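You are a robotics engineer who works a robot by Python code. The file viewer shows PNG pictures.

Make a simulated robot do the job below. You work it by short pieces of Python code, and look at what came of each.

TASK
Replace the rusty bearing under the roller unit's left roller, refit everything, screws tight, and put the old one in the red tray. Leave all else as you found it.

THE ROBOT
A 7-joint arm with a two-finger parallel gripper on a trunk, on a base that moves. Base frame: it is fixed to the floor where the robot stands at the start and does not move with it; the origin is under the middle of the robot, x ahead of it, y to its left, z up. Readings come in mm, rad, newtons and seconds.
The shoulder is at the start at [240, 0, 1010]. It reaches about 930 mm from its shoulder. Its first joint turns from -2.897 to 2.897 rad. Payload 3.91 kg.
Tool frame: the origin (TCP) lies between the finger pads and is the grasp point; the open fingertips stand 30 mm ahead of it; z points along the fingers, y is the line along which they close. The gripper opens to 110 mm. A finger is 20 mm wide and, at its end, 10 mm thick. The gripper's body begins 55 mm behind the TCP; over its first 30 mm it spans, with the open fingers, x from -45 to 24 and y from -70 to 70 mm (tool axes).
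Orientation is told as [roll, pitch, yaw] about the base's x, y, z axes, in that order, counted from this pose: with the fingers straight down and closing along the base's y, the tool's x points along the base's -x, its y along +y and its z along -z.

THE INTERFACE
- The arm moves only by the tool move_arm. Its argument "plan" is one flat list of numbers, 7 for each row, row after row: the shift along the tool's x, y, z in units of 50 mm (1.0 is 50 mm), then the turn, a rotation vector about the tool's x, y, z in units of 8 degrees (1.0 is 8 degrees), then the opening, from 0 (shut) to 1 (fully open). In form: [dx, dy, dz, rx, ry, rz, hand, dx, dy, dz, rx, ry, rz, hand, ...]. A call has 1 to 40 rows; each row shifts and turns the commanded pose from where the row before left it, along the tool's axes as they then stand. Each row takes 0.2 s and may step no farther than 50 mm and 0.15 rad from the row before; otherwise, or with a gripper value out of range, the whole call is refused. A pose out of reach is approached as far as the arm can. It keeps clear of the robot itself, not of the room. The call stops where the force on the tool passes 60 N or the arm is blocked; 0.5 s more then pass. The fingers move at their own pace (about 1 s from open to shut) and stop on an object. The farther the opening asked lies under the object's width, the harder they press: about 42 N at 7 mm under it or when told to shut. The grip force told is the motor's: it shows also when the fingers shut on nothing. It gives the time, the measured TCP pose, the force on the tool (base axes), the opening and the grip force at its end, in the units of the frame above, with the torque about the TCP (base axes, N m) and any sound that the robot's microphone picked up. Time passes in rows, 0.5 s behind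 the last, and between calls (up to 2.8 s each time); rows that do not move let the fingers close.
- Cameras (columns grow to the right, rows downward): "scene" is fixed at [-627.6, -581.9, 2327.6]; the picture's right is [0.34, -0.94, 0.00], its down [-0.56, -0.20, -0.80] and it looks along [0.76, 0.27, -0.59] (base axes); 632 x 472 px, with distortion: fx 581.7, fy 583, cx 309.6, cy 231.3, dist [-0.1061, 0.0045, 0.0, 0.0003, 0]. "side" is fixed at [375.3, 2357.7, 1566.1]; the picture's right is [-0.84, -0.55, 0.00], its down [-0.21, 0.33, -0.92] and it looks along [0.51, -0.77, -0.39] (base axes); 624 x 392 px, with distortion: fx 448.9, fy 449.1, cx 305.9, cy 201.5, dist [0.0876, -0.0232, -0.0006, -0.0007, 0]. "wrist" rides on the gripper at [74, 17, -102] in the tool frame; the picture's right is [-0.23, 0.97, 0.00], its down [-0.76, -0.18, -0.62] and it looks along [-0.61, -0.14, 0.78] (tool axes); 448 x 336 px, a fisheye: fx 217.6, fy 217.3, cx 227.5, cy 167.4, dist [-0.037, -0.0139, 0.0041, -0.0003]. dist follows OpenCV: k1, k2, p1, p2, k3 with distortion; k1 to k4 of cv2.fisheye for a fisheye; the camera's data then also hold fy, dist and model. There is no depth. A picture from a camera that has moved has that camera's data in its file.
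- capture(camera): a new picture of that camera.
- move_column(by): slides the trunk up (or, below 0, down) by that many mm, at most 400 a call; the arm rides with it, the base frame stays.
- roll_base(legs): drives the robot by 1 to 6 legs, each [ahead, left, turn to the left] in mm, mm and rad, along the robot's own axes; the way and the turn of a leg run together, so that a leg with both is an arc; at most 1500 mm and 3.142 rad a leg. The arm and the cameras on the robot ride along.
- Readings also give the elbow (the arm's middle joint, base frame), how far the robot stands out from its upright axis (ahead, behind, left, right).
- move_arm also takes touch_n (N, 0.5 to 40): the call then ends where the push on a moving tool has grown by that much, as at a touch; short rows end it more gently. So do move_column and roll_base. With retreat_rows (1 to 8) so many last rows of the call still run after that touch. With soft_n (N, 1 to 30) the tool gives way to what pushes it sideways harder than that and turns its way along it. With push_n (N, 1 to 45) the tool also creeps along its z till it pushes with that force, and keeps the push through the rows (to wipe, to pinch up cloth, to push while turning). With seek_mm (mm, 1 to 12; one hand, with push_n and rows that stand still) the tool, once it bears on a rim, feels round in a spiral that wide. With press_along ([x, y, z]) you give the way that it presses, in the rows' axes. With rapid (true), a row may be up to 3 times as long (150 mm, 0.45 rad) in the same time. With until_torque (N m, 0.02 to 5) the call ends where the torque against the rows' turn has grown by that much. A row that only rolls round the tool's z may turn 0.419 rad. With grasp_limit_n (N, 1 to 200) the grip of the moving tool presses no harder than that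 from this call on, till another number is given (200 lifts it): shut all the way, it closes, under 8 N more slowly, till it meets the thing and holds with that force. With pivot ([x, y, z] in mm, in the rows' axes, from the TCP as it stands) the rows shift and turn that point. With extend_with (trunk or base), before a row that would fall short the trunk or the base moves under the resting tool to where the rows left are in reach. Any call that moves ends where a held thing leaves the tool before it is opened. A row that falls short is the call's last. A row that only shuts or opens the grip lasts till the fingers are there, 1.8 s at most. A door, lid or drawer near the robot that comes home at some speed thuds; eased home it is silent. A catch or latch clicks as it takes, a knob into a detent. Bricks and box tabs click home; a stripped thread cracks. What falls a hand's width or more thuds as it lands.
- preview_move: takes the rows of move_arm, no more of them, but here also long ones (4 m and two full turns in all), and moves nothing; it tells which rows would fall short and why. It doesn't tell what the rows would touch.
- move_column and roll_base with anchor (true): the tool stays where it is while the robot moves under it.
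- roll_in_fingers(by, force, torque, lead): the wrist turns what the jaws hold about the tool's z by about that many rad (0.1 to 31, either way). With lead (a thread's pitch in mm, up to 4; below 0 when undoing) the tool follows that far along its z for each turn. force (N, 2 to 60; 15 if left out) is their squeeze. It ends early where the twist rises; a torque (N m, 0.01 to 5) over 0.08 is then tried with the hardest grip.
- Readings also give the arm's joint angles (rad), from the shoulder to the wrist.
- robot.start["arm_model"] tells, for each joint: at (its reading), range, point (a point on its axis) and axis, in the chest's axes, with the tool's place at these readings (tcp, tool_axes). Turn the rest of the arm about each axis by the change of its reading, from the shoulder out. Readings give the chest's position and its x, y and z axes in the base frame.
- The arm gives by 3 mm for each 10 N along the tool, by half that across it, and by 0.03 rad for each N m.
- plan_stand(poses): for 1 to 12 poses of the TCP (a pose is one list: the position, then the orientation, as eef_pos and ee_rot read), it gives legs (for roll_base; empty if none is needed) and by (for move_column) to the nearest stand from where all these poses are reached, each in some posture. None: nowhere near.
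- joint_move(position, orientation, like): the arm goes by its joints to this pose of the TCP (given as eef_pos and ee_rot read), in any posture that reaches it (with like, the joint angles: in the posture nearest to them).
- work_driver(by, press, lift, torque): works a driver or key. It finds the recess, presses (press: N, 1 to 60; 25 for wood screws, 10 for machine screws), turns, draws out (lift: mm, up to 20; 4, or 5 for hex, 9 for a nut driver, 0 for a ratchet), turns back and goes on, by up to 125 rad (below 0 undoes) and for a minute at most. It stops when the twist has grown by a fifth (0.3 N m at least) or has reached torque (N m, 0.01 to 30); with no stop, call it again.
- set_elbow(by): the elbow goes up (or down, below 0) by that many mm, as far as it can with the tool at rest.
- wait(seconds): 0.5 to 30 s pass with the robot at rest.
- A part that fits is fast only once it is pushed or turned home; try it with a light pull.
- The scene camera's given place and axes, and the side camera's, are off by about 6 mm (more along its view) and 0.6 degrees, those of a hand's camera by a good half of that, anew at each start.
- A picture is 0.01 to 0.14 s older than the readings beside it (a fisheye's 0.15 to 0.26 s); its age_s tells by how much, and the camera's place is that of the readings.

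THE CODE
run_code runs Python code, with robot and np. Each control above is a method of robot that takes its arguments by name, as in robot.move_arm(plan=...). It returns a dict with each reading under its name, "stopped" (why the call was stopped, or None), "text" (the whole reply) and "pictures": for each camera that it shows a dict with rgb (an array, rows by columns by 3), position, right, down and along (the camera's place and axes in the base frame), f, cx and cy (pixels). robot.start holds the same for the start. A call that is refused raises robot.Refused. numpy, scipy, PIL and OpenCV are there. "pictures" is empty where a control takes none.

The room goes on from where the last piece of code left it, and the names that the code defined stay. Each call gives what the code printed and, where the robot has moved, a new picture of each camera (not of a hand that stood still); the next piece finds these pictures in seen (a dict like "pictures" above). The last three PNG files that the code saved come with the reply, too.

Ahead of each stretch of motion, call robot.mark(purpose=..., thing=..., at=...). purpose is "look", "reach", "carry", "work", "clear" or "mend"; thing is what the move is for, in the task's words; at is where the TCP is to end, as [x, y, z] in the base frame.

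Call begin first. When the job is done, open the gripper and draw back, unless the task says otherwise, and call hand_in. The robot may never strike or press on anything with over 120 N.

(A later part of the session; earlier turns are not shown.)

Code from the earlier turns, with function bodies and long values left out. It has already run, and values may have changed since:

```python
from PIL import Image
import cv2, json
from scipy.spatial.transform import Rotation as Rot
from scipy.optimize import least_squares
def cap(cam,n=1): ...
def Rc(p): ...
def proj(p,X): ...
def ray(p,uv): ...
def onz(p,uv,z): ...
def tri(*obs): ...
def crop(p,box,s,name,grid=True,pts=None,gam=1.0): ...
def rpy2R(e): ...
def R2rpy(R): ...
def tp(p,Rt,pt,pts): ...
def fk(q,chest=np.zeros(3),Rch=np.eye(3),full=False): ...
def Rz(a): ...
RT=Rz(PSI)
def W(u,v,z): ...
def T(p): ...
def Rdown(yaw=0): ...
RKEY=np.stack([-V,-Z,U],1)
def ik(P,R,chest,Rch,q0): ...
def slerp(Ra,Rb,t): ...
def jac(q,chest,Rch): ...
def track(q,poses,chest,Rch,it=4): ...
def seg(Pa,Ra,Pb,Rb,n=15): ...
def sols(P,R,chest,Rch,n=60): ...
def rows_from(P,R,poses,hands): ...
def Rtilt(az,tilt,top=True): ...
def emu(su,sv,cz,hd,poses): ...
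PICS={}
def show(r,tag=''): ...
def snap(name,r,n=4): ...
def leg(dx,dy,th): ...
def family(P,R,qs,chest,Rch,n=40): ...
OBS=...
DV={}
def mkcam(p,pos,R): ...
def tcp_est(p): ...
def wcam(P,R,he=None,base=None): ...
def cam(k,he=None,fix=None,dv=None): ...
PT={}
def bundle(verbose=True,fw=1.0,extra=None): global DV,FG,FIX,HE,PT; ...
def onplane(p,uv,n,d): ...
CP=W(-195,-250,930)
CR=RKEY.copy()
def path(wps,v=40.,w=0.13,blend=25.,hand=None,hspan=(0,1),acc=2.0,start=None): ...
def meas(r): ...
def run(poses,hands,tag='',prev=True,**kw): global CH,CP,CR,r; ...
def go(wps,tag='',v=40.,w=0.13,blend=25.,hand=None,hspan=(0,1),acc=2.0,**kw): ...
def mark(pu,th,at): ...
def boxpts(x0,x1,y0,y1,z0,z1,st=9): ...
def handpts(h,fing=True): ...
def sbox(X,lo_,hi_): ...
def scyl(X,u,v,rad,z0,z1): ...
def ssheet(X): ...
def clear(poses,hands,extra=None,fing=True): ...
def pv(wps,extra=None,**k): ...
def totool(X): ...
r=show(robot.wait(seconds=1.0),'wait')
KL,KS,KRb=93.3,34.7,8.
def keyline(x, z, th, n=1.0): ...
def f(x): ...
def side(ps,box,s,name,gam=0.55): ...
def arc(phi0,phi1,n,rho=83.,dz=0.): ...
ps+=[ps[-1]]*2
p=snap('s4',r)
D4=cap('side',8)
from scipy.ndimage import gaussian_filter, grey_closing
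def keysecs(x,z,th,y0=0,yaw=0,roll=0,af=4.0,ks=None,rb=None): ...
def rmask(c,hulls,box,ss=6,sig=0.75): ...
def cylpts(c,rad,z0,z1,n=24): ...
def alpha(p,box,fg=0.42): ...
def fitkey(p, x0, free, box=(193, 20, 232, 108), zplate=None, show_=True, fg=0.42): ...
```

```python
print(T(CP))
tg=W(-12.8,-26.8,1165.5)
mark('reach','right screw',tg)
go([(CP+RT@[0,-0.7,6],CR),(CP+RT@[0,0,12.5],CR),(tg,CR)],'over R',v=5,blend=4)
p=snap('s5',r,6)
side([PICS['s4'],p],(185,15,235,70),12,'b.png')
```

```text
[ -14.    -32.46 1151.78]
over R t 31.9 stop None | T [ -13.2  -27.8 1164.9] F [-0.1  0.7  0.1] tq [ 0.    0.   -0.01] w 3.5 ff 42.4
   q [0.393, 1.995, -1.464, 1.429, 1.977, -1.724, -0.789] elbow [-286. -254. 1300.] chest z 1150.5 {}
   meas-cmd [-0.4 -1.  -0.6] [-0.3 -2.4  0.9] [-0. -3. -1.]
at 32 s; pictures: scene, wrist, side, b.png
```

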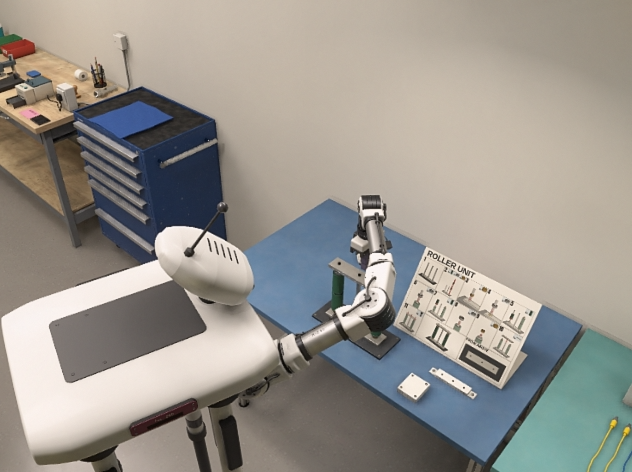

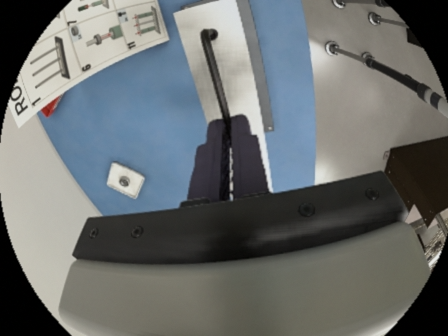

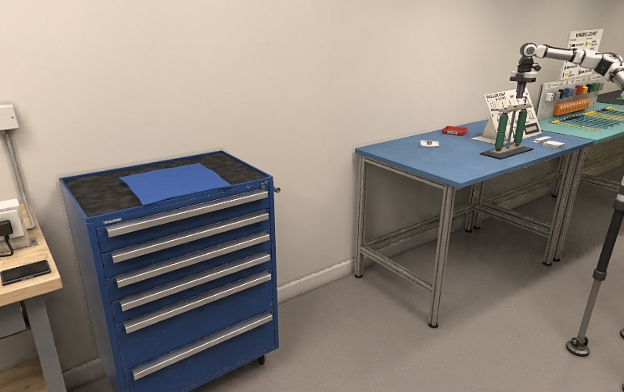

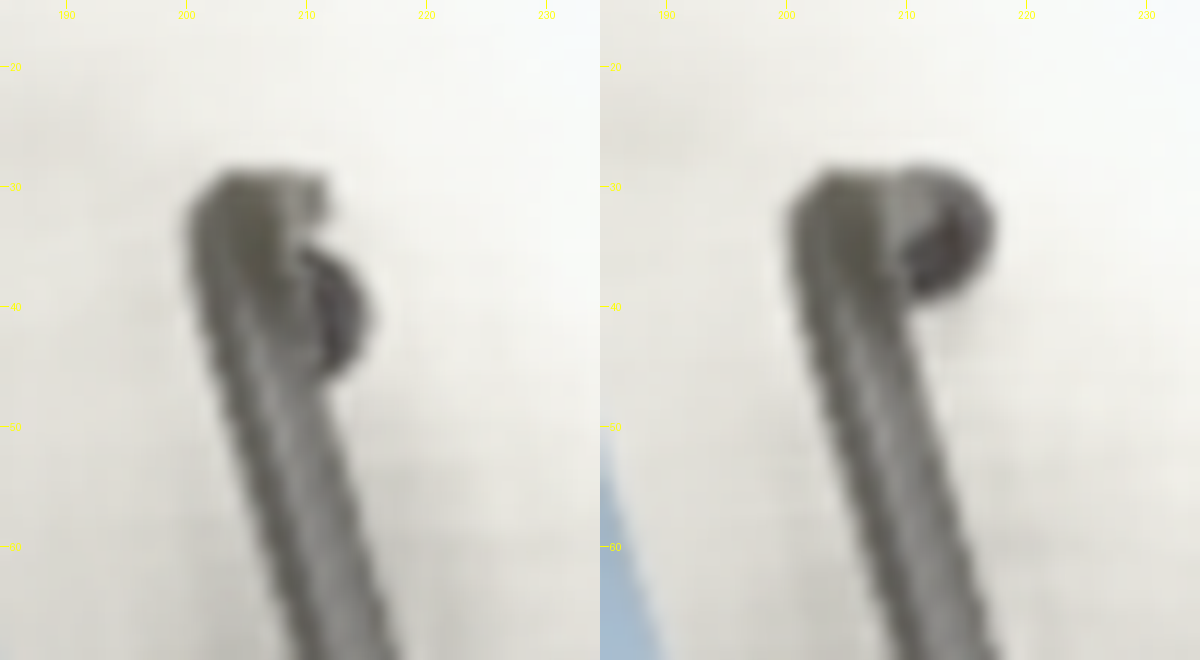

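```python
def alpha(p,box,fg=0.25):
    g=p['rgb'].astype(float).mean(2);bg=gaussian_filter(grey_closing(g,size=(21,21)),2)+1e-3
    return np.clip((1-g/bg)/(1-fg),0,1)[box[1]:box[3],box[0]:box[2]]
from scipy.ndimage import binary_erosion,binary_dilation
def fitkey(p,x0,free,box=(193,20,232,108),zplate=None,show_=True,fg=0.25,hh=5):
    A=alpha(p,box,fg);c=wcam(np.zeros(3),np.eye(3));x0=np.array(x0,float)
    core=A>0.45;wt=(binary_dilation(core,iterations=2)&~binary_erosion(core,iterations=1)).astype(float)
    sc=np.array([.3,.5,.01,.2,.004,.1,.5,.3,.3,.1])
    def mk(y):
        x=x0.copy();x[free]+=y*sc[free];S=keysecs(x[0],x[1],x[2],x[3],x[4],0,x[5],rb=x[6])
        H=[np.r_[S[i],S[i+1]] for i in range(len(S)-1)]
        if zplate: H.append(cylpts(x[7:9],x[9],zplate-hh,zplate))
        return x,rmask(c,H,box,sig=0.55),S
    s=least_squares(lambda y:((mk(y-10)[1]-A)*wt).ravel(),np.zeros(len(free))+10,diff_step=0.06,loss='soft_l1',f_scale=0.15)
    x,m,S=mk(s.x-10)
    if show_: Image.fromarray((np.clip(np.hstack([A,m,0.5+(A-m)*wt]),0,1)*255).astype(np.uint8)).resize((3*A.shape[1]*9,A.shape[0]*9),Image.BICUBIC).save('a.png')
    return x,round(s.cost,2),S[-1].mean(0)
k4=fitkey(PICS['s4'],[67,29.6,0.03,0,0,4.3,8,59,-1,4.25],[0,2,3,4,5,6,7,8,9],zplate=64.3);print(k4)
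x=k4[0].copy();x[7:9]=(64.5,1)
print(fitkey(PICS['s5'],x,[7,8,9],zplate=74.5))
print(fitkey(PICS['s5'],x,[0,3,7,8,9],zplate=74.5))
```

```text
(array([67.3 , 29.6 ,  0.04,  0.13,  0.01,  4.72,  6.19, 59.14, -1.62,  4.77]), np.float64(2.88), array([66.08,  0.13, 64.28]))
(array([67.3 , 29.6 ,  0.04,  0.13,  0.01,  4.72,  6.19, 63.63,  0.35,  4.94]), np.float64(2.41), array([66.08,  0.13, 64.28]))
(array([67.31, 29.6 ,  0.04,  0.14,  0.01,  4.72,  6.19, 63.62,  0.32,  4.96]), np.float64(2.43), array([66.09,  0.14, 64.28]))
at 32 s; pictures: a.png
```

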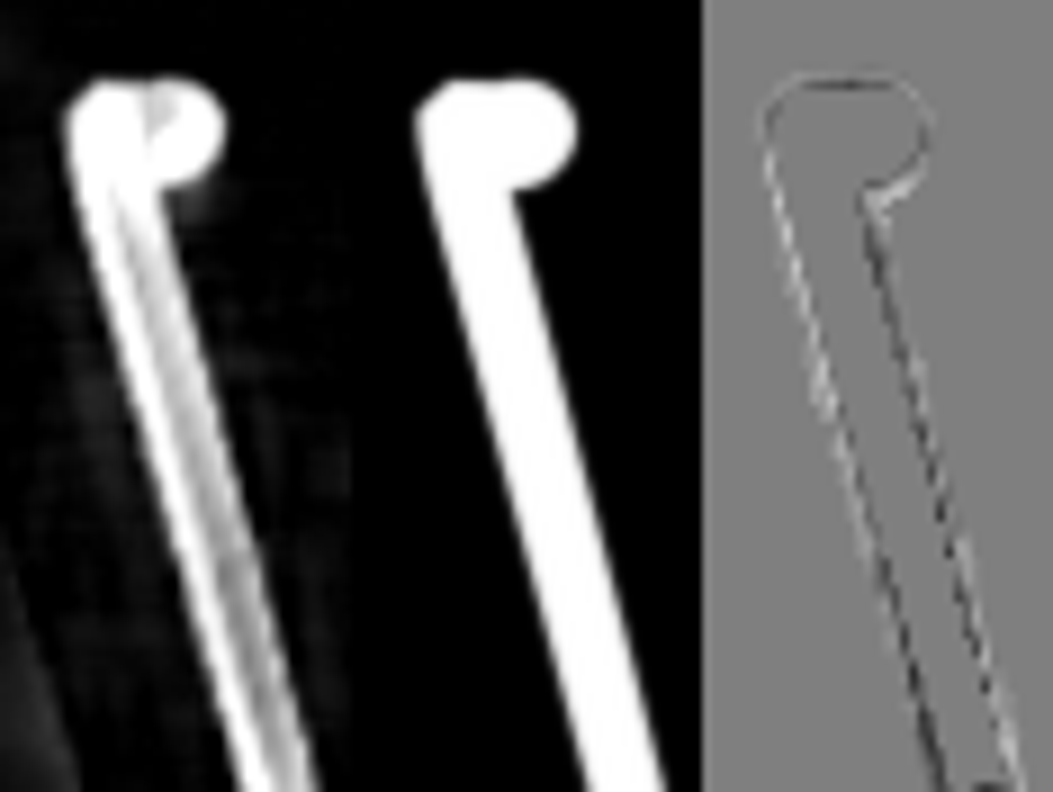

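```python
TIP=np.array([66.1,0.1,64.3])
tg=CP+CR@np.array([-2.5,0.2,0])
mark('reach','right screw',tg)
go([(tg,CR)],'centre',v=3)
p=snap('s6',r,6);x=k4[0].copy();x[7:9]=(66,0);x[9]=4.95
print(fitkey(p,x,[7,8],zplate=74.5,hh=6,show_=False))
PRE_R=(CP.copy(),CR.copy())
mark('work','right screw',tg)
r=robot.work_driver(by=-1.2,press=3,lift=5,torque=4);show(r,'drv');print(r['text'])
p=snap('s7',r,6)
side([PICS['s6'],p],(185,5,245,130),8,'b.png')
```

```text
centre t 32.9 stop None | T [ -12.4  -23.6 1166.1] F [ 0.2  0.7 -0.4] tq [ 0.03  0.   -0.02] w 3.5 ff 42.2
   q [0.386, 1.995, -1.463, 1.429, 1.979, -1.724, -0.784] elbow [-286. -251. 1302.] chest z 1150.5 {}
   meas-cmd [0.6 0.7 0.6] [-0.8 -0.7  1.3] [-0. -3. -1.]
(array([67.3 , 29.6 ,  0.04,  0.13,  0.01,  4.72,  6.19, 67.99,  0.87,  4.95]), np.float64(2.86), array([66.08,  0.13, 64.28]))
drv t 91.2 stop the bit has found no recess | T [ -15.4  -52.9 1145.2] F [-0.9 -0.   3.1] tq [ 0.1  -0.07 -0.02] w 4.0 ff 42.0
   q [0.187, 2.11, -1.841, 1.21, 2.129, -1.92, 3.011] elbow [-267. -188. 1331.] chest z 1150.8 {}
t: 91.2
eef_pos: [746.2, -290.5, 1145.2]
ee_rot: [-0.012, -0.383, -2.769]
force: [-0.8, 0.3, 3.1]
mean force: [0.17, -0.14, 0.78]
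wrist_torque: [0.07, -0.1, -0.02]
width: 4.0
finger_force: 42.0
joint angles: [0.187, 2.11, -1.841, 1.21, 2.129, -1.92, 3.011]
elbow: [462.7, -324.0, 1330.8]
trunk travel left (down, up): [-665.0, 17.0]
robot x, y, heading: [47.7, 46.1, -0.686]
stands out: [848.0, 340.0, 340.0, 340.0]
chest position: [156.7, -42.1, 1150.8]
chest axes: [[0.772, -0.6356, 0.0002], [0.6356, 0.772, 0.0001], [-0.0003, 0.0001, 1.0]]
turned: 0.0
stopped: the bit has found no recess
at 91 s; pictures: scene, wrist, side, b.png
```

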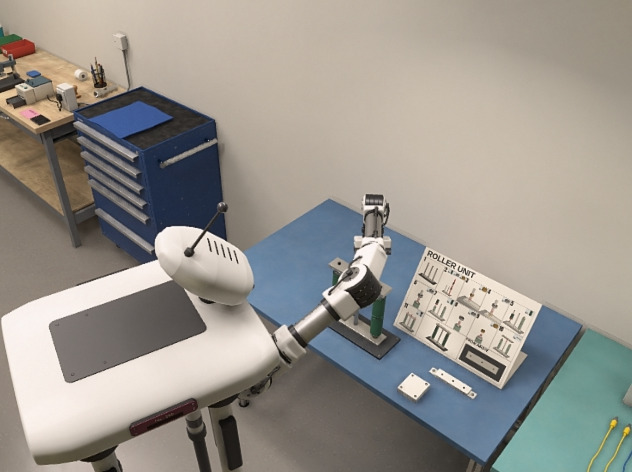

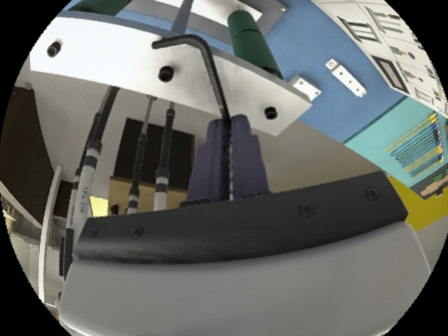

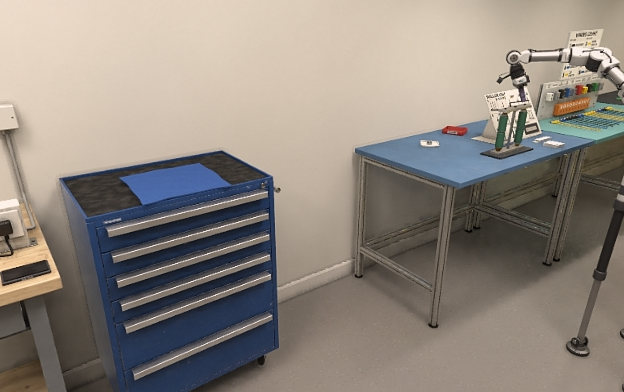

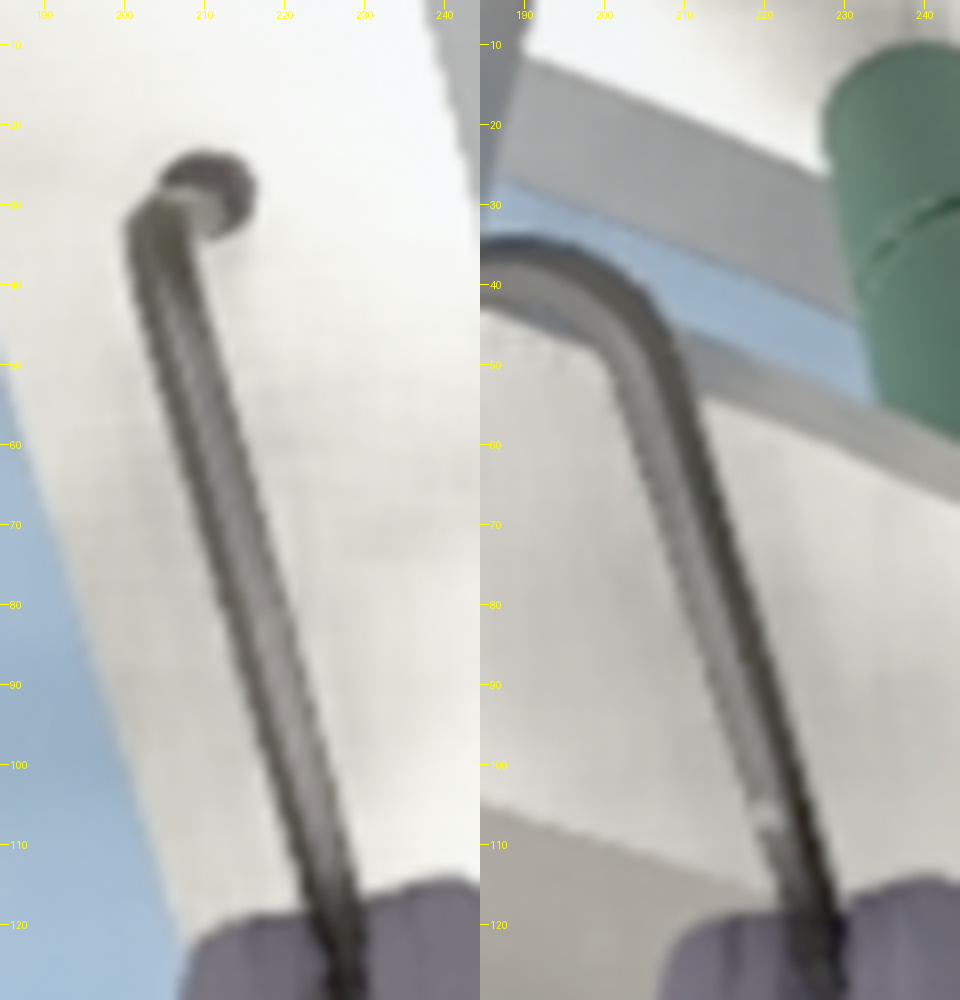

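```python
P,R,P2=meas(r);print(T(P),T(P2),(R.T@RT).round(3))
crop(PICS['s7'],(130,15,260,160),8,'a.png',gam=0.6)
crop(PICS['s7'],(20,0,400,150),3,'b.png',gam=0.7)
c=cam('s7')
for uv in[(54,47),(165.5,72.5),(270,112)]: print(T(onz(c,uv,1095)))
```

```text
[ -15.41  -52.89 1145.2 ] [ -16.47  -53.09 1145.44] [[ 0.68  0.63 -0.37]
 [ 0.68 -0.73 -0.01]
 [-0.28 -0.25 -0.93]]
[ -11.17   77.13 1095.  ]
[ -12.55   -7.65 1095.  ]
[ -13.25  -93.01 1095.  ]
at 91 s; pictures: a.png, b.png
```

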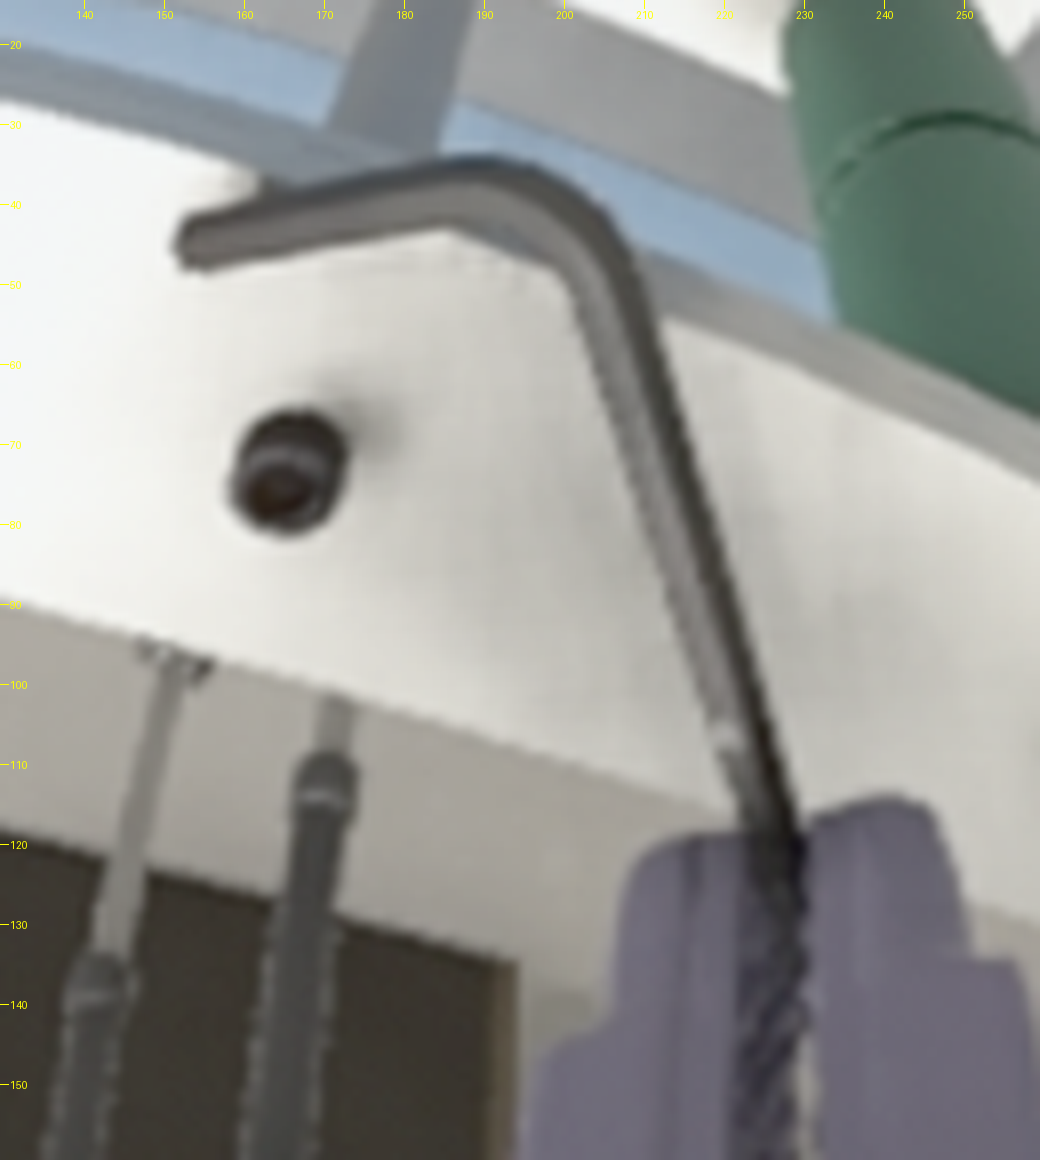

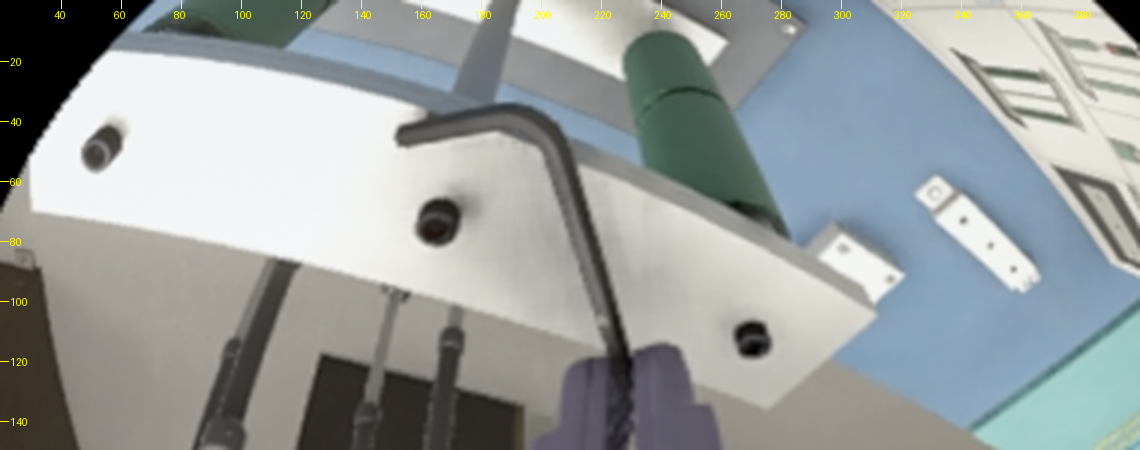

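```python
p=PICS['s7'];Pt=tcp_est(p);Rr=p['Rt'];c0=wcam(np.zeros(3),np.eye(3))
def keyframe(x,z,th,roll): # key frame in the tool: origin at the corner, X along the long arm toward the bend, Z along the short arm
    return np.array([x,0,z]),Rot.from_euler('xy',[roll,-th]).as_matrix()
def keyl(x,z,th,roll,rb=9,ks=34.7):
    a=[(-s,0) for s in np.arange(93,rb,-.25)]+[(-rb+rb*np.sin(t),rb-rb*np.cos(t)) for t in np.linspace(0,np.pi/2,50)]+[(0,s) for s in np.r_[np.arange(rb,ks,.25),ks]]
    a=np.array(a);o,Rk=keyframe(x,z,th,roll);return np.c_[a[:,0],0*a[:,0],a[:,1]]@Rk.T+o
obs=np.array([(160,44),(170,41.8),(182,39.1),(191,38.8),(200,42.3),(206.5,54),(210.7,68),(215.3,82),(219.3,96),(223,109)])
def f(x):
    K=keyl(*x[:4],rb=x[4]);uv=proj(c0,K)
    e=[np.linalg.norm(uv-q,axis=1).min() for q in obs]+list(uv[-1]-(152.5,45.2))
    e.append(((K[-1]@Rr.T+Pt)[2]-1093.2)*0.7);e.append((x[1]-(x[0]+8)*np.tan(x[2])-24)/4)
    return e
s=least_squares(f,[64,29,0.04,1.05,9],diff_step=0.01);print(s.x,np.round(s.fun,2));KX7=s.x
K=keyl(*s.x[:4],rb=s.x[4]);print(K[-1],T(K[-1]@Rr.T+Pt))
crop(p,(130,15,260,160),6,'a.png',gam=0.6,pts=proj(c0,K[::12]))
pp=cap('wrist',16)
def zoom(pp,cs,name,h=11,s=24,hi=110):
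    ims=[]
    for (u,v) in cs:
        a=pp['rgb'][int(v)-h:int(v)+h+1,int(u)-h:int(u)+h+1].astype(float).mean(2)
        ims.append(np.clip(cv2.resize(a,None,fx=s,fy=s,interpolation=cv2.INTER_CUBIC)/hi,0,1)*255)
    Image.fromarray(np.hstack(ims).astype(np.uint8)).save(name)
zoom(pp,[(54,48),(165,73),(270,112)],'b.png',s=20,hi=80)
```

```text
[66.49 13.26 -0.18  1.11  9.37] [ 0.09  0.29  0.15  0.55  0.51  0.38  0.2   0.45  0.23  0.07  0.15  0.63 -0.21  0.8 ]
[ 69.35 -31.01  28.57] [   2.81    6.87 1092.9 ]
at 91 s; pictures: a.png, b.png
```

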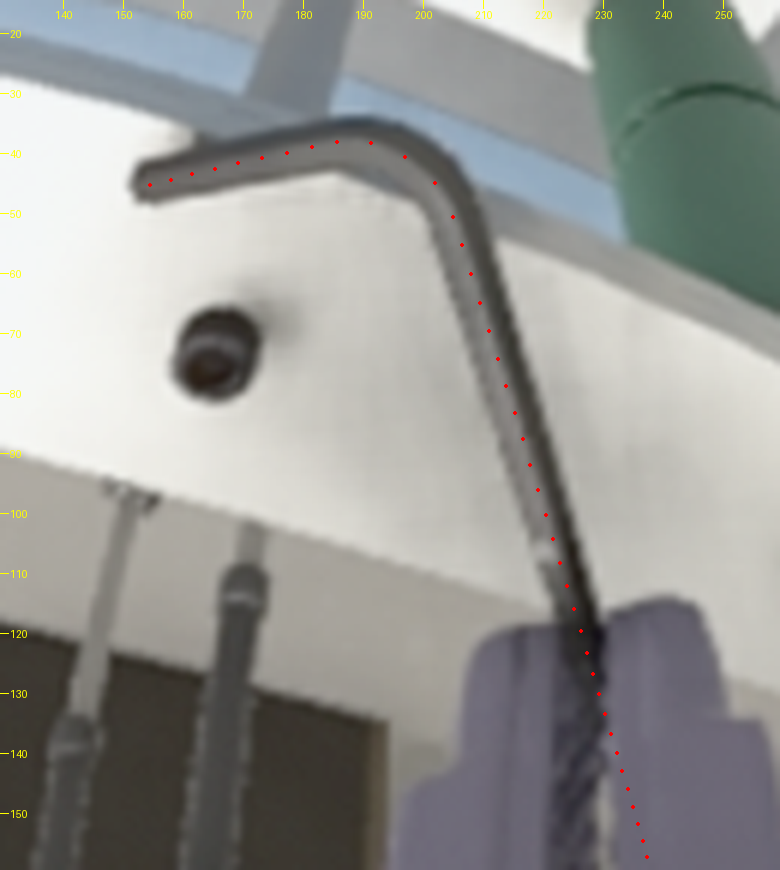

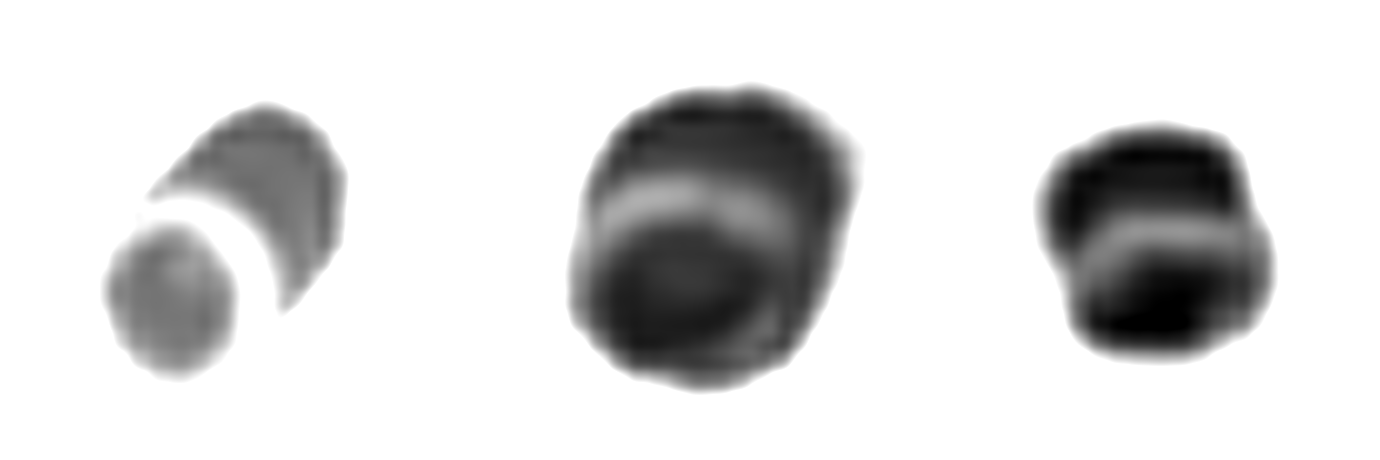

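```python
P,R,P2=meas(r);CP=(P+P2+tcp_est(PICS['s7']))/3;CR=R;CH=0
KC=W(-114.4,-325.1,871.4)
o,Rk=keyframe(KX7[0],KX7[1],KX7[2],1.07)
R60=RKEY@Rk.T;P60=KC-R60@o
print(T(P60),(R60.T@RT).round(2))
KPTS=keyl(*KX7[:4])[::20]
wp=[(CP+RT@[0,0,30],slerp(CR,Rdown(-2.2),0.7)),(W(-16,-120,1185),Rdown(-1.2)),(W(-30,-235,1165),Rdown(-0.1)),(W(-70,-265,1020),slerp(Rdown(-0.1),R60,0.6)),(P60+[0,0,14],R60)]
print(pv(wp,KPTS,v=35,w=0.145,blend=30,acc=2))
```

```text
[-126.53 -262.18  893.55] [[ 0.09 -0.98 -0.16]
 [-0.88  0.   -0.48]
 [ 0.47  0.18 -0.86]]
('every row is in reach', 31, {'table': (25.3, 30), 'block': (9.8, 30), 'holder': (77.9, 30), 'unit': (8.5, 0)})
at 91 s; pictures: scene, wrist, side
```

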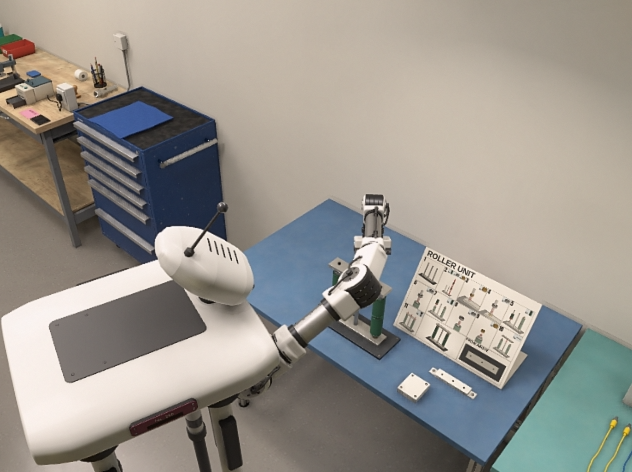

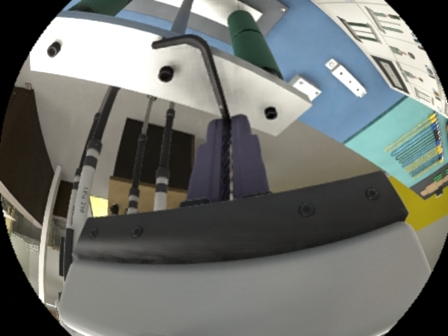

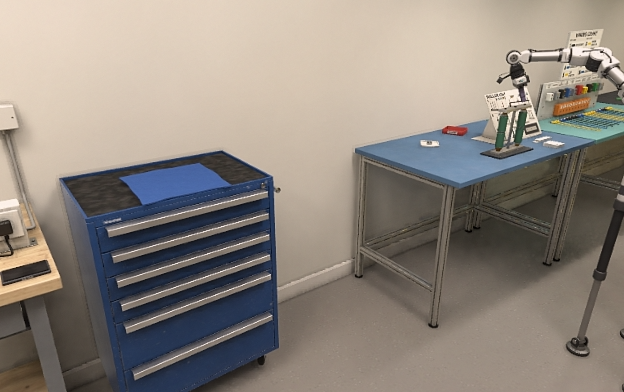

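```python
wp[-1]=(P60+[0,0,55],R60);wp[-2]=(W(-70,-265,1050),slerp(Rdown(-0.1),R60,0.6))
mark('mend','hex key',P60)
go(wp,'toblock',v=35,w=0.145,blend=30,acc=2.5)
p=snap('b0',r,6)
crop(p,(100,0,300,160),6,'a.png',gam=0.7,pts=proj(c0,K[::12]))
```

```text
toblock t 98.1 stop None | T [-126.6 -264.4  949.4] F [-0.3 -0.3 -0.8] tq [-0.05  0.02  0.  ] w 4.0 ff 42.5
   q [1.356, 1.319, -1.496, 2.136, 1.353, -1.243, -1.175] elbow [-558. -422. 1064.] chest z 1148.3 {}
   meas-cmd [-0.  -2.2  0.8] [ 0.2 -2.2 -0.9] [-6.2  2.5  0.2]
at 98 s; pictures: scene, wrist, side, a.png
```

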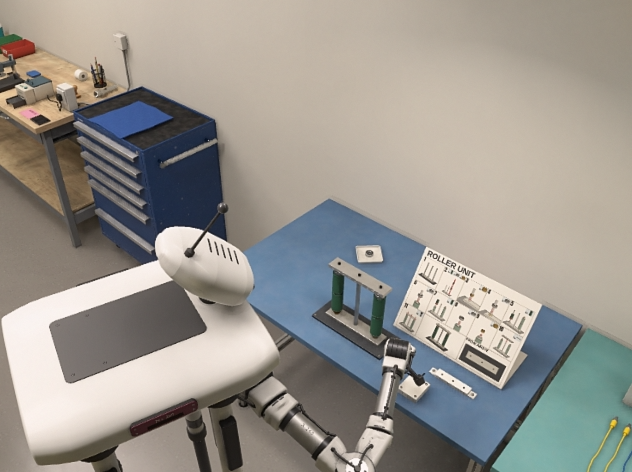

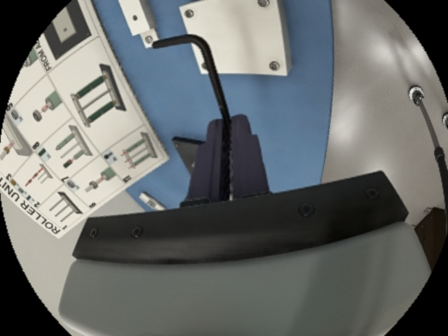

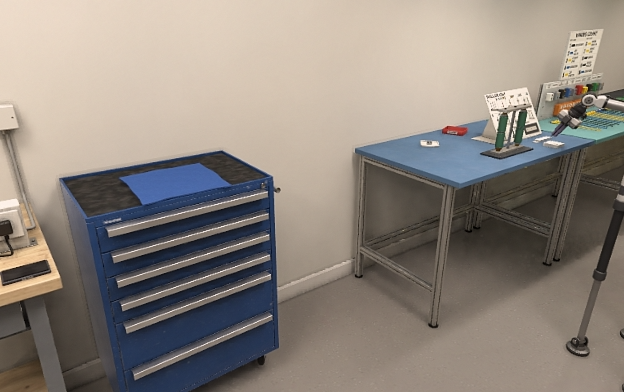

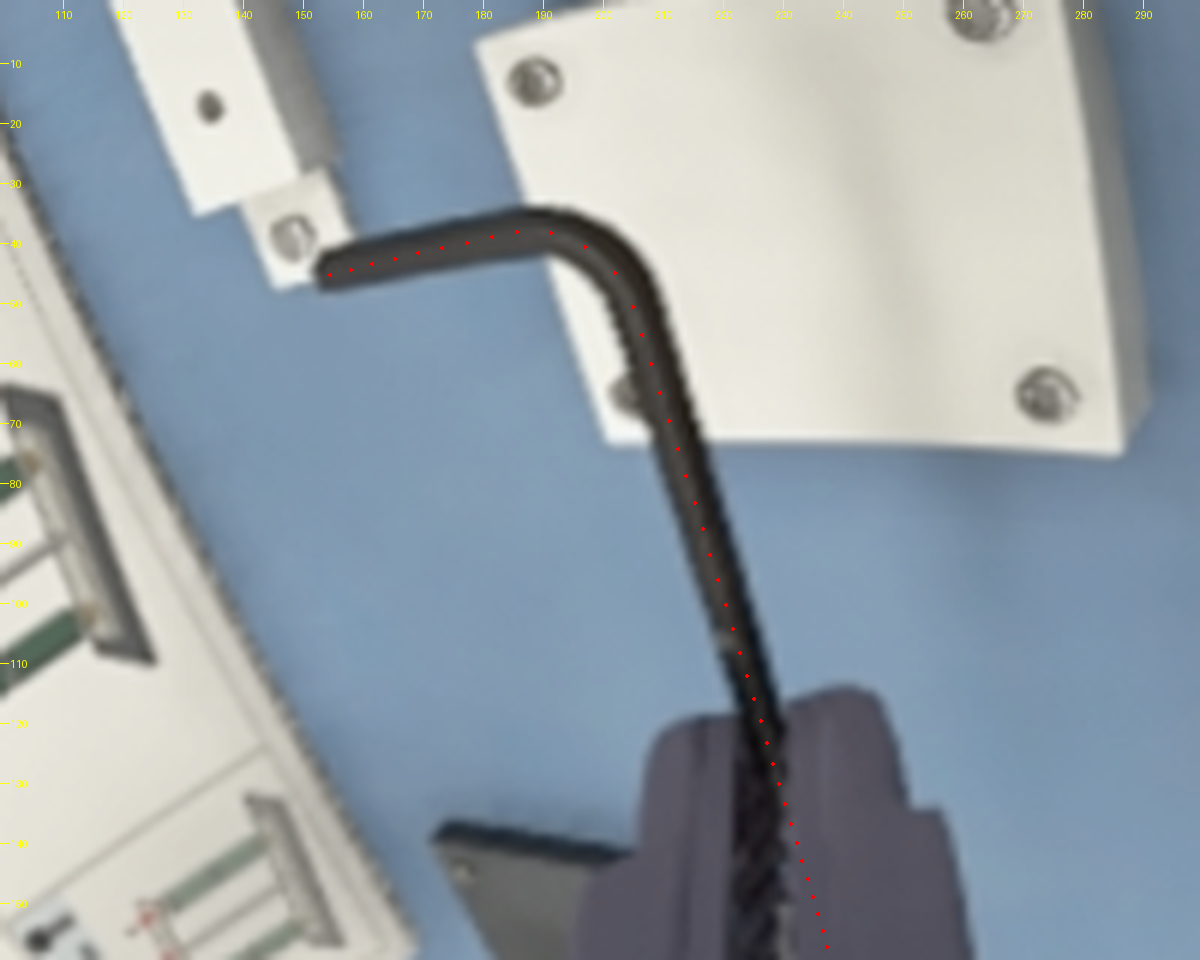

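```python
OBS['bBR']['b0']=(188.7,13.1);OBS['bFL']['b0']=(274,65.3);OBS['blkT']['b0']=(286.7,75.3);OBS['h1']['b0']=(134.4,17.2);OBS['hb1']['b0']=(148.3,39);OBS['boltFR']['b0']=(176.3,144.8)
bundle(False)
for n in('bBR','bFL','blkT','h1','hb1','boltFR'): print(n,T(PT[n]).round(1),(proj(cam('b0'),PT[n])[0]-OBS[n]['b0']).round(1))
Pb=tcp_est(PICS['b0'])+DV['b0'][:3];print(T(Pb),T(CP))
CP=(Pb+meas(r)[2])/2;CR=slerp(CR,PICS['b0']['Rt'],0.7)
mark('mend','hex key',P60)
go([(P60+[0,0,9],R60)],'down',v=18)
go([(P60+[0,0,-3],R60)],'touch',v=2.5,touch_n=2.0)
p=snap('b1',r,6)
crop(p,(100,0,330,160),5,'a.png',gam=0.7,pts=proj(c0,K[::12]))
```

```text
HE [-4.38 -2.15  1.68] [4.42 1.07 0.81] sd [0.4  0.26 0.7 ] [1.42 1.26 1.51] FG [-0.39  1.41 -0.49] cost 384.0 128
bBR [ -67.7 -334.5  869.7] [-0.   0.2]
bFL [-130.3 -282.3  869.9] [-0.2  0. ]
blkT [-139.1 -273.6  867.9] [-0.3 -0.5]
h1 [   5.6 -349.1  861.7] [ 0.2 -0. ]
hb1 [   6.7 -317.   854.6] [-0.1 -0. ]
boltFR [ -63.2 -150.1  859.6] [59.  10.9]
[-126.63 -264.02  949.6 ] [-126.53 -262.18  948.55]
down t 99.5 stop None | T [-126.2 -259.8  902.3] F [ 0.4 -0.3 -0.1] tq [ 0.01 -0.04 -0.01] w 4.0 ff 41.9
   q [1.375, 1.26, -1.597, 2.129, 1.257, -1.187, -1.187] elbow [-563. -412. 1038.] chest z 1151.0 {}
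   meas-cmd [ 0.3  2.4 -0.3] [-1.1  3.   1.2] [-6.2  2.5 -0.8]
touch t 101.2 stop stopped in row 6: the force on the tool changed by as much as was asked; the commanded pose now lies on the row's line, as far along as the tool got | T [-127.1 -261.9  895.3] F [0.3 0.  0.2] tq [-0.01  0.04  0.03] w 3.8 ff 41.0
   q [1.379, 1.25, -1.611, 2.119, 1.243, -1.178, -1.197] elbow [-562. -410. 1037.] chest z 1151.0 {}

   meas-cmd [0. 0. 0.] [ 0.1 -0.2  0.7] [-7.2  2.4 -0.8]
at 101 s; pictures: scene, wrist, side, a.png
```

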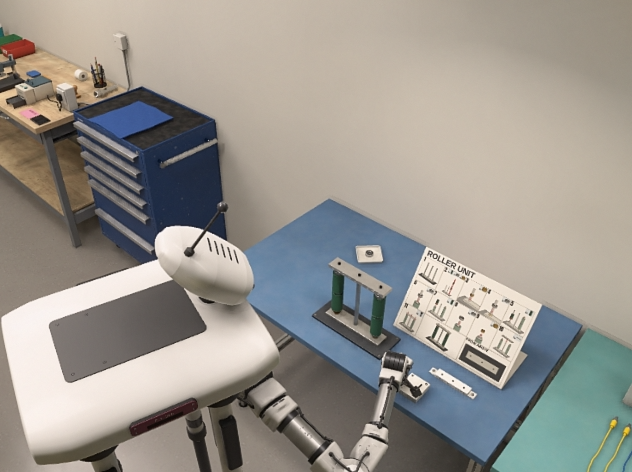

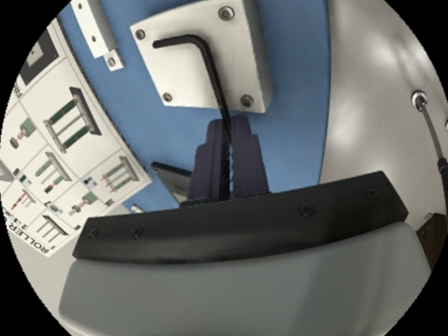

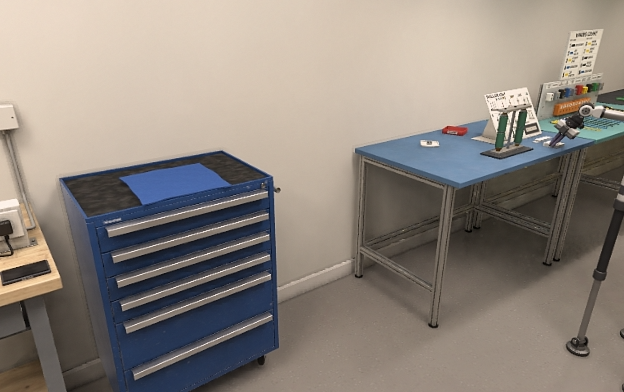

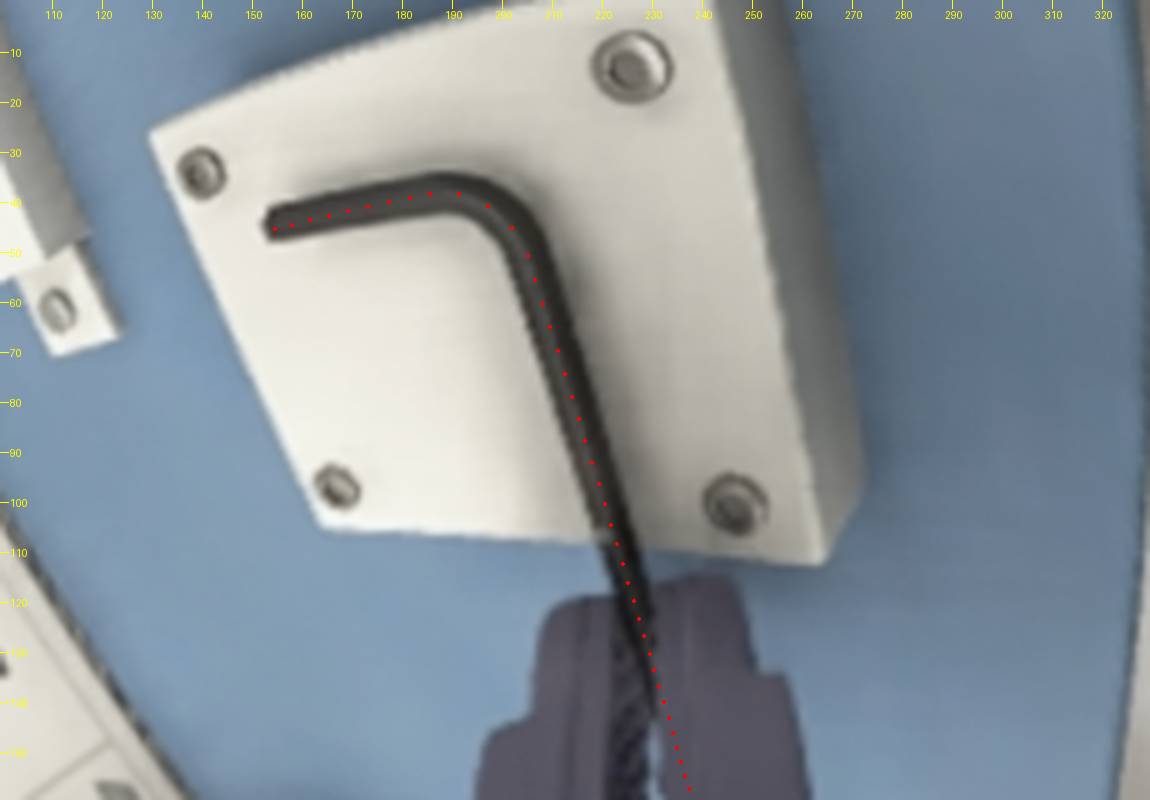

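```python
del OBS['boltFR']['b0'];OBS['boltBR']['b0']=(176.3,144.8)
OBS['bBR']['b1']=(140,34);OBS['bFR']['b1']=(226,13);OBS['bFL']['b1']=(246.6,100.3);OBS['bBL']['b1']=(166.8,96.8);OBS['blkT']['b1']=(264.2,112.7);OBS['hb1']['b1']=(111,61.6)
bundle(False)
mark('mend','hex key',CP)
run([(CP,CR)]*3,[11]*3,'loosen')
p=snap('b2',r,6);DV['b2']=DV['b1']+np.r_[tcp_est(PICS['b1'])-tcp_est(p),0,0,0]
crop(p,(130,0,290,160),7,'a.png',gam=0.7,pts=proj(c0,K[::12]))
for uv in[(152.5,44.3),(170,41),(182,38.6),(207,55),(215.3,82),(223,109)]: print(T(onz(cam('b1'),uv,871.3)))
print(T(tcp_est(PICS['b1'])+DV['b1'][:3]))
```

```text
HE [-4.37 -2.17  1.88] [ 4.64  1.33 -0.34] sd [0.39 0.26 0.64] [1.31 1.23 1.41] FG [-0.39  1.4  -0.36] cost 39.2 140
loosen t 102.3 stop None | T [-127.4 -262.2  895.3] F [ 1.  -0.  -0.2] tq [ 0.01  0.   -0.02] w 10.9 ff 0.0
   q [1.381, 1.248, -1.611, 2.121, 1.244, -1.178, -1.199] elbow [-565. -412. 1036.] chest z 1151.0 {}
   meas-cmd [-0.3 -0.3  0. ] [-0.5  0.4  0.7] [-7.2  2.4 -0.8]
[ -76.85 -325.18  871.3 ]
[ -91.78 -324.56  871.3 ]
[-100.9 -324.5  871.3]
[-113.63 -312.37  871.3 ]
[-113.65 -294.75  871.3 ]
[-113.37 -275.1   871.3 ]
[-126.83 -261.92  895.2 ]
at 102 s; pictures: scene, wrist, side, a.png
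```

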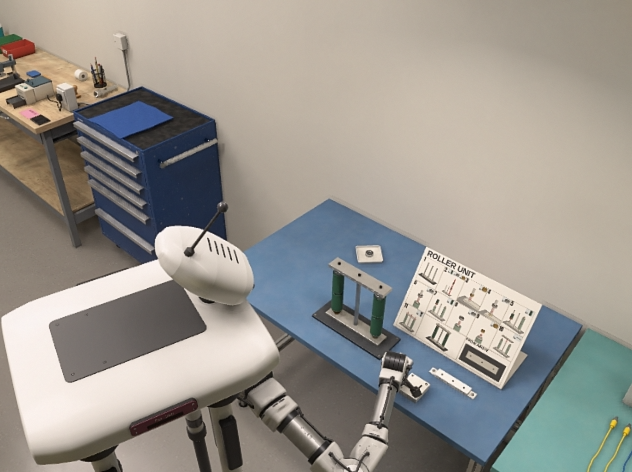

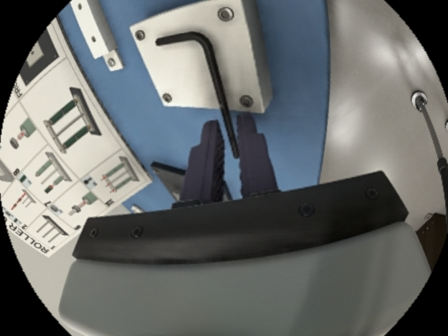

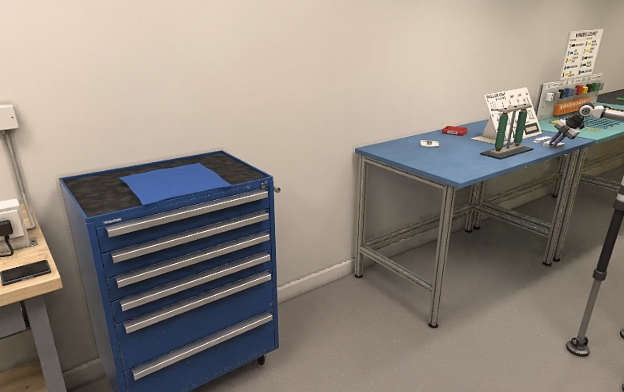

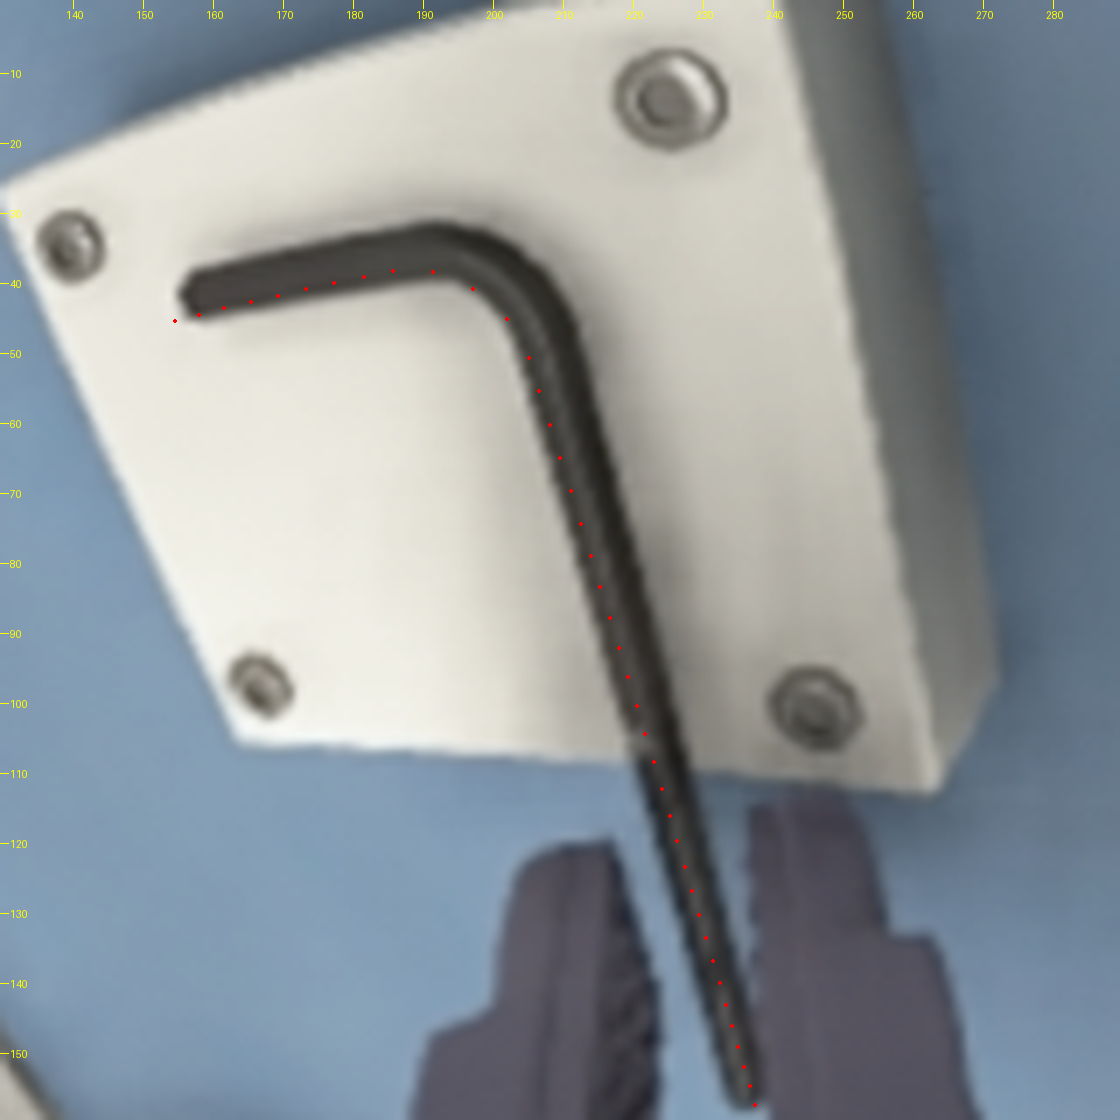

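```python
kp=np.array([T(onz(cam('b2'),uv,871.0)) for uv in[(155,41.7),(170,38.6),(185,35.7),(208.5,48),(214.7,70),(223.3,105),(229.7,130),(236,157.5)]]);print(kp)
ku=np.polyfit(kp[3:,1],kp[3:,0],1);print(ku)
kyaw=-ku[0]   # turn of the key about the vertical
G=W(np.polyval(ku,-258.5),-258.5,871.0)
RK2=Rz(kyaw)@RKEY
g0=CR.T@(G-CP);print('key in tool',g0)
ps=[]
n=14
for t in (1-np.cos(np.linspace(0,np.pi,n+1)[1:]))/2:
    R=slerp(CR,RK2,t);g=np.array([g0[0]*(1-t),g0[1]*(1-t)+1.6*t**2,g0[2]+(24-g0[2])*min(1,3*t)-6*max(0,(t-0.8)/0.2)])
    ps.append((G-R@g,R))
print(T(ps[-1][0]),clear(ps,[11]*n));print(robot.preview_move(plan=rows_from(CP,CR,ps,[0.1]*n))['text'])
```

```text
[[ -79.52 -326.42  871.  ]
 [ -92.16 -326.02  871.  ]
 [-103.32 -325.84  871.  ]
 [-115.67 -316.4   871.  ]
 [-115.41 -302.56  871.  ]
 [-114.23 -278.04  871.  ]
 [-113.55 -257.35  871.  ]
 [-112.09 -229.29  871.  ]]
[   0.04 -102.7 ]
key in tool [ 1.8  -0.34 28.03]
[-131.42 -257.75  872.6 ] {'table': (2.1, 13), 'block': (4.0, 13)}
every row is in reach
at 102 s; pictures: scene, wrist, side
```

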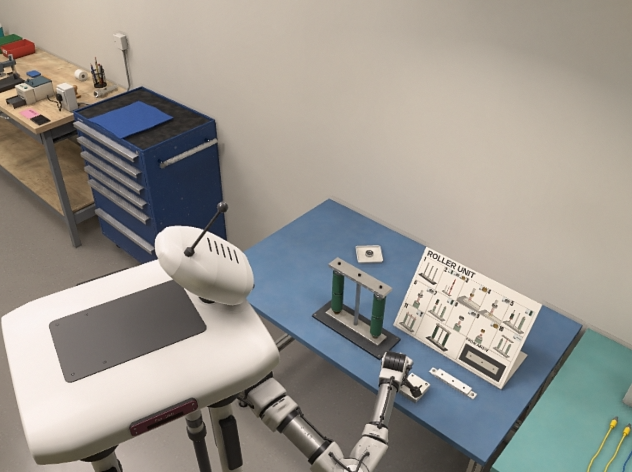

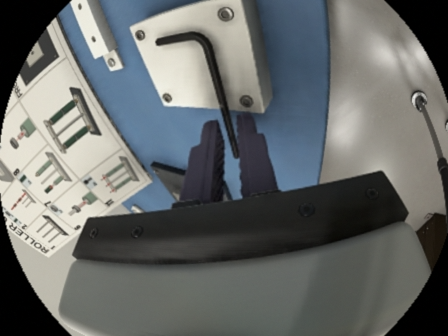

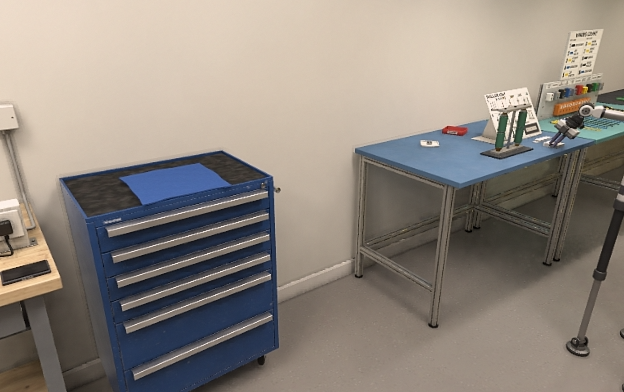

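```python
CR=slerp(CR,rpy2R(r['ee_rot']),0.9);CP=tcp_est(PICS['b1'])+DV['b1'][:3]
RK2=Rz(-0.033)@RKEY;g0=CR.T@(G-CP)
ps=[];n=20
for t in (1-np.cos(np.linspace(0,np.pi,n+1)[1:]))/2:
    R=slerp(CR,RK2,t);g=np.array([g0[0]*(1-t),g0[1]*(1-t)+2.0*t**2,g0[2]+(24-g0[2])*min(1,3*t)-5.5*max(0,(t-0.8)/0.2)])
    ps.append((G-R@g,R))
mark('mend','hex key',ps[-1][0])
run(ps,[11]*n,'swing',touch_n=8)
p=snap('b3',r,4)
side([PICS['k2'],p],(185,10,275,180),6,'a.png',gam=0.7)
```

```text
swing t 109.0 stop None | T [-130.1 -257.9  872.6] F [ 0.1  0.5 -0.9] tq [0.01 0.03 0.02] w 10.9 ff 0.0
   q [0.77, -0.3, -0.321, 2.164, 1.175, -0.817, -2.714] elbow [-582.    3.  797.] chest z 1151.0 {}
   meas-cmd [ 1.8 -0.  -0.4] [ 0.7  1.2 -0.3] [ 3.  -1.3  1.2]
at 109 s; pictures: scene, wrist, side, a.png
```

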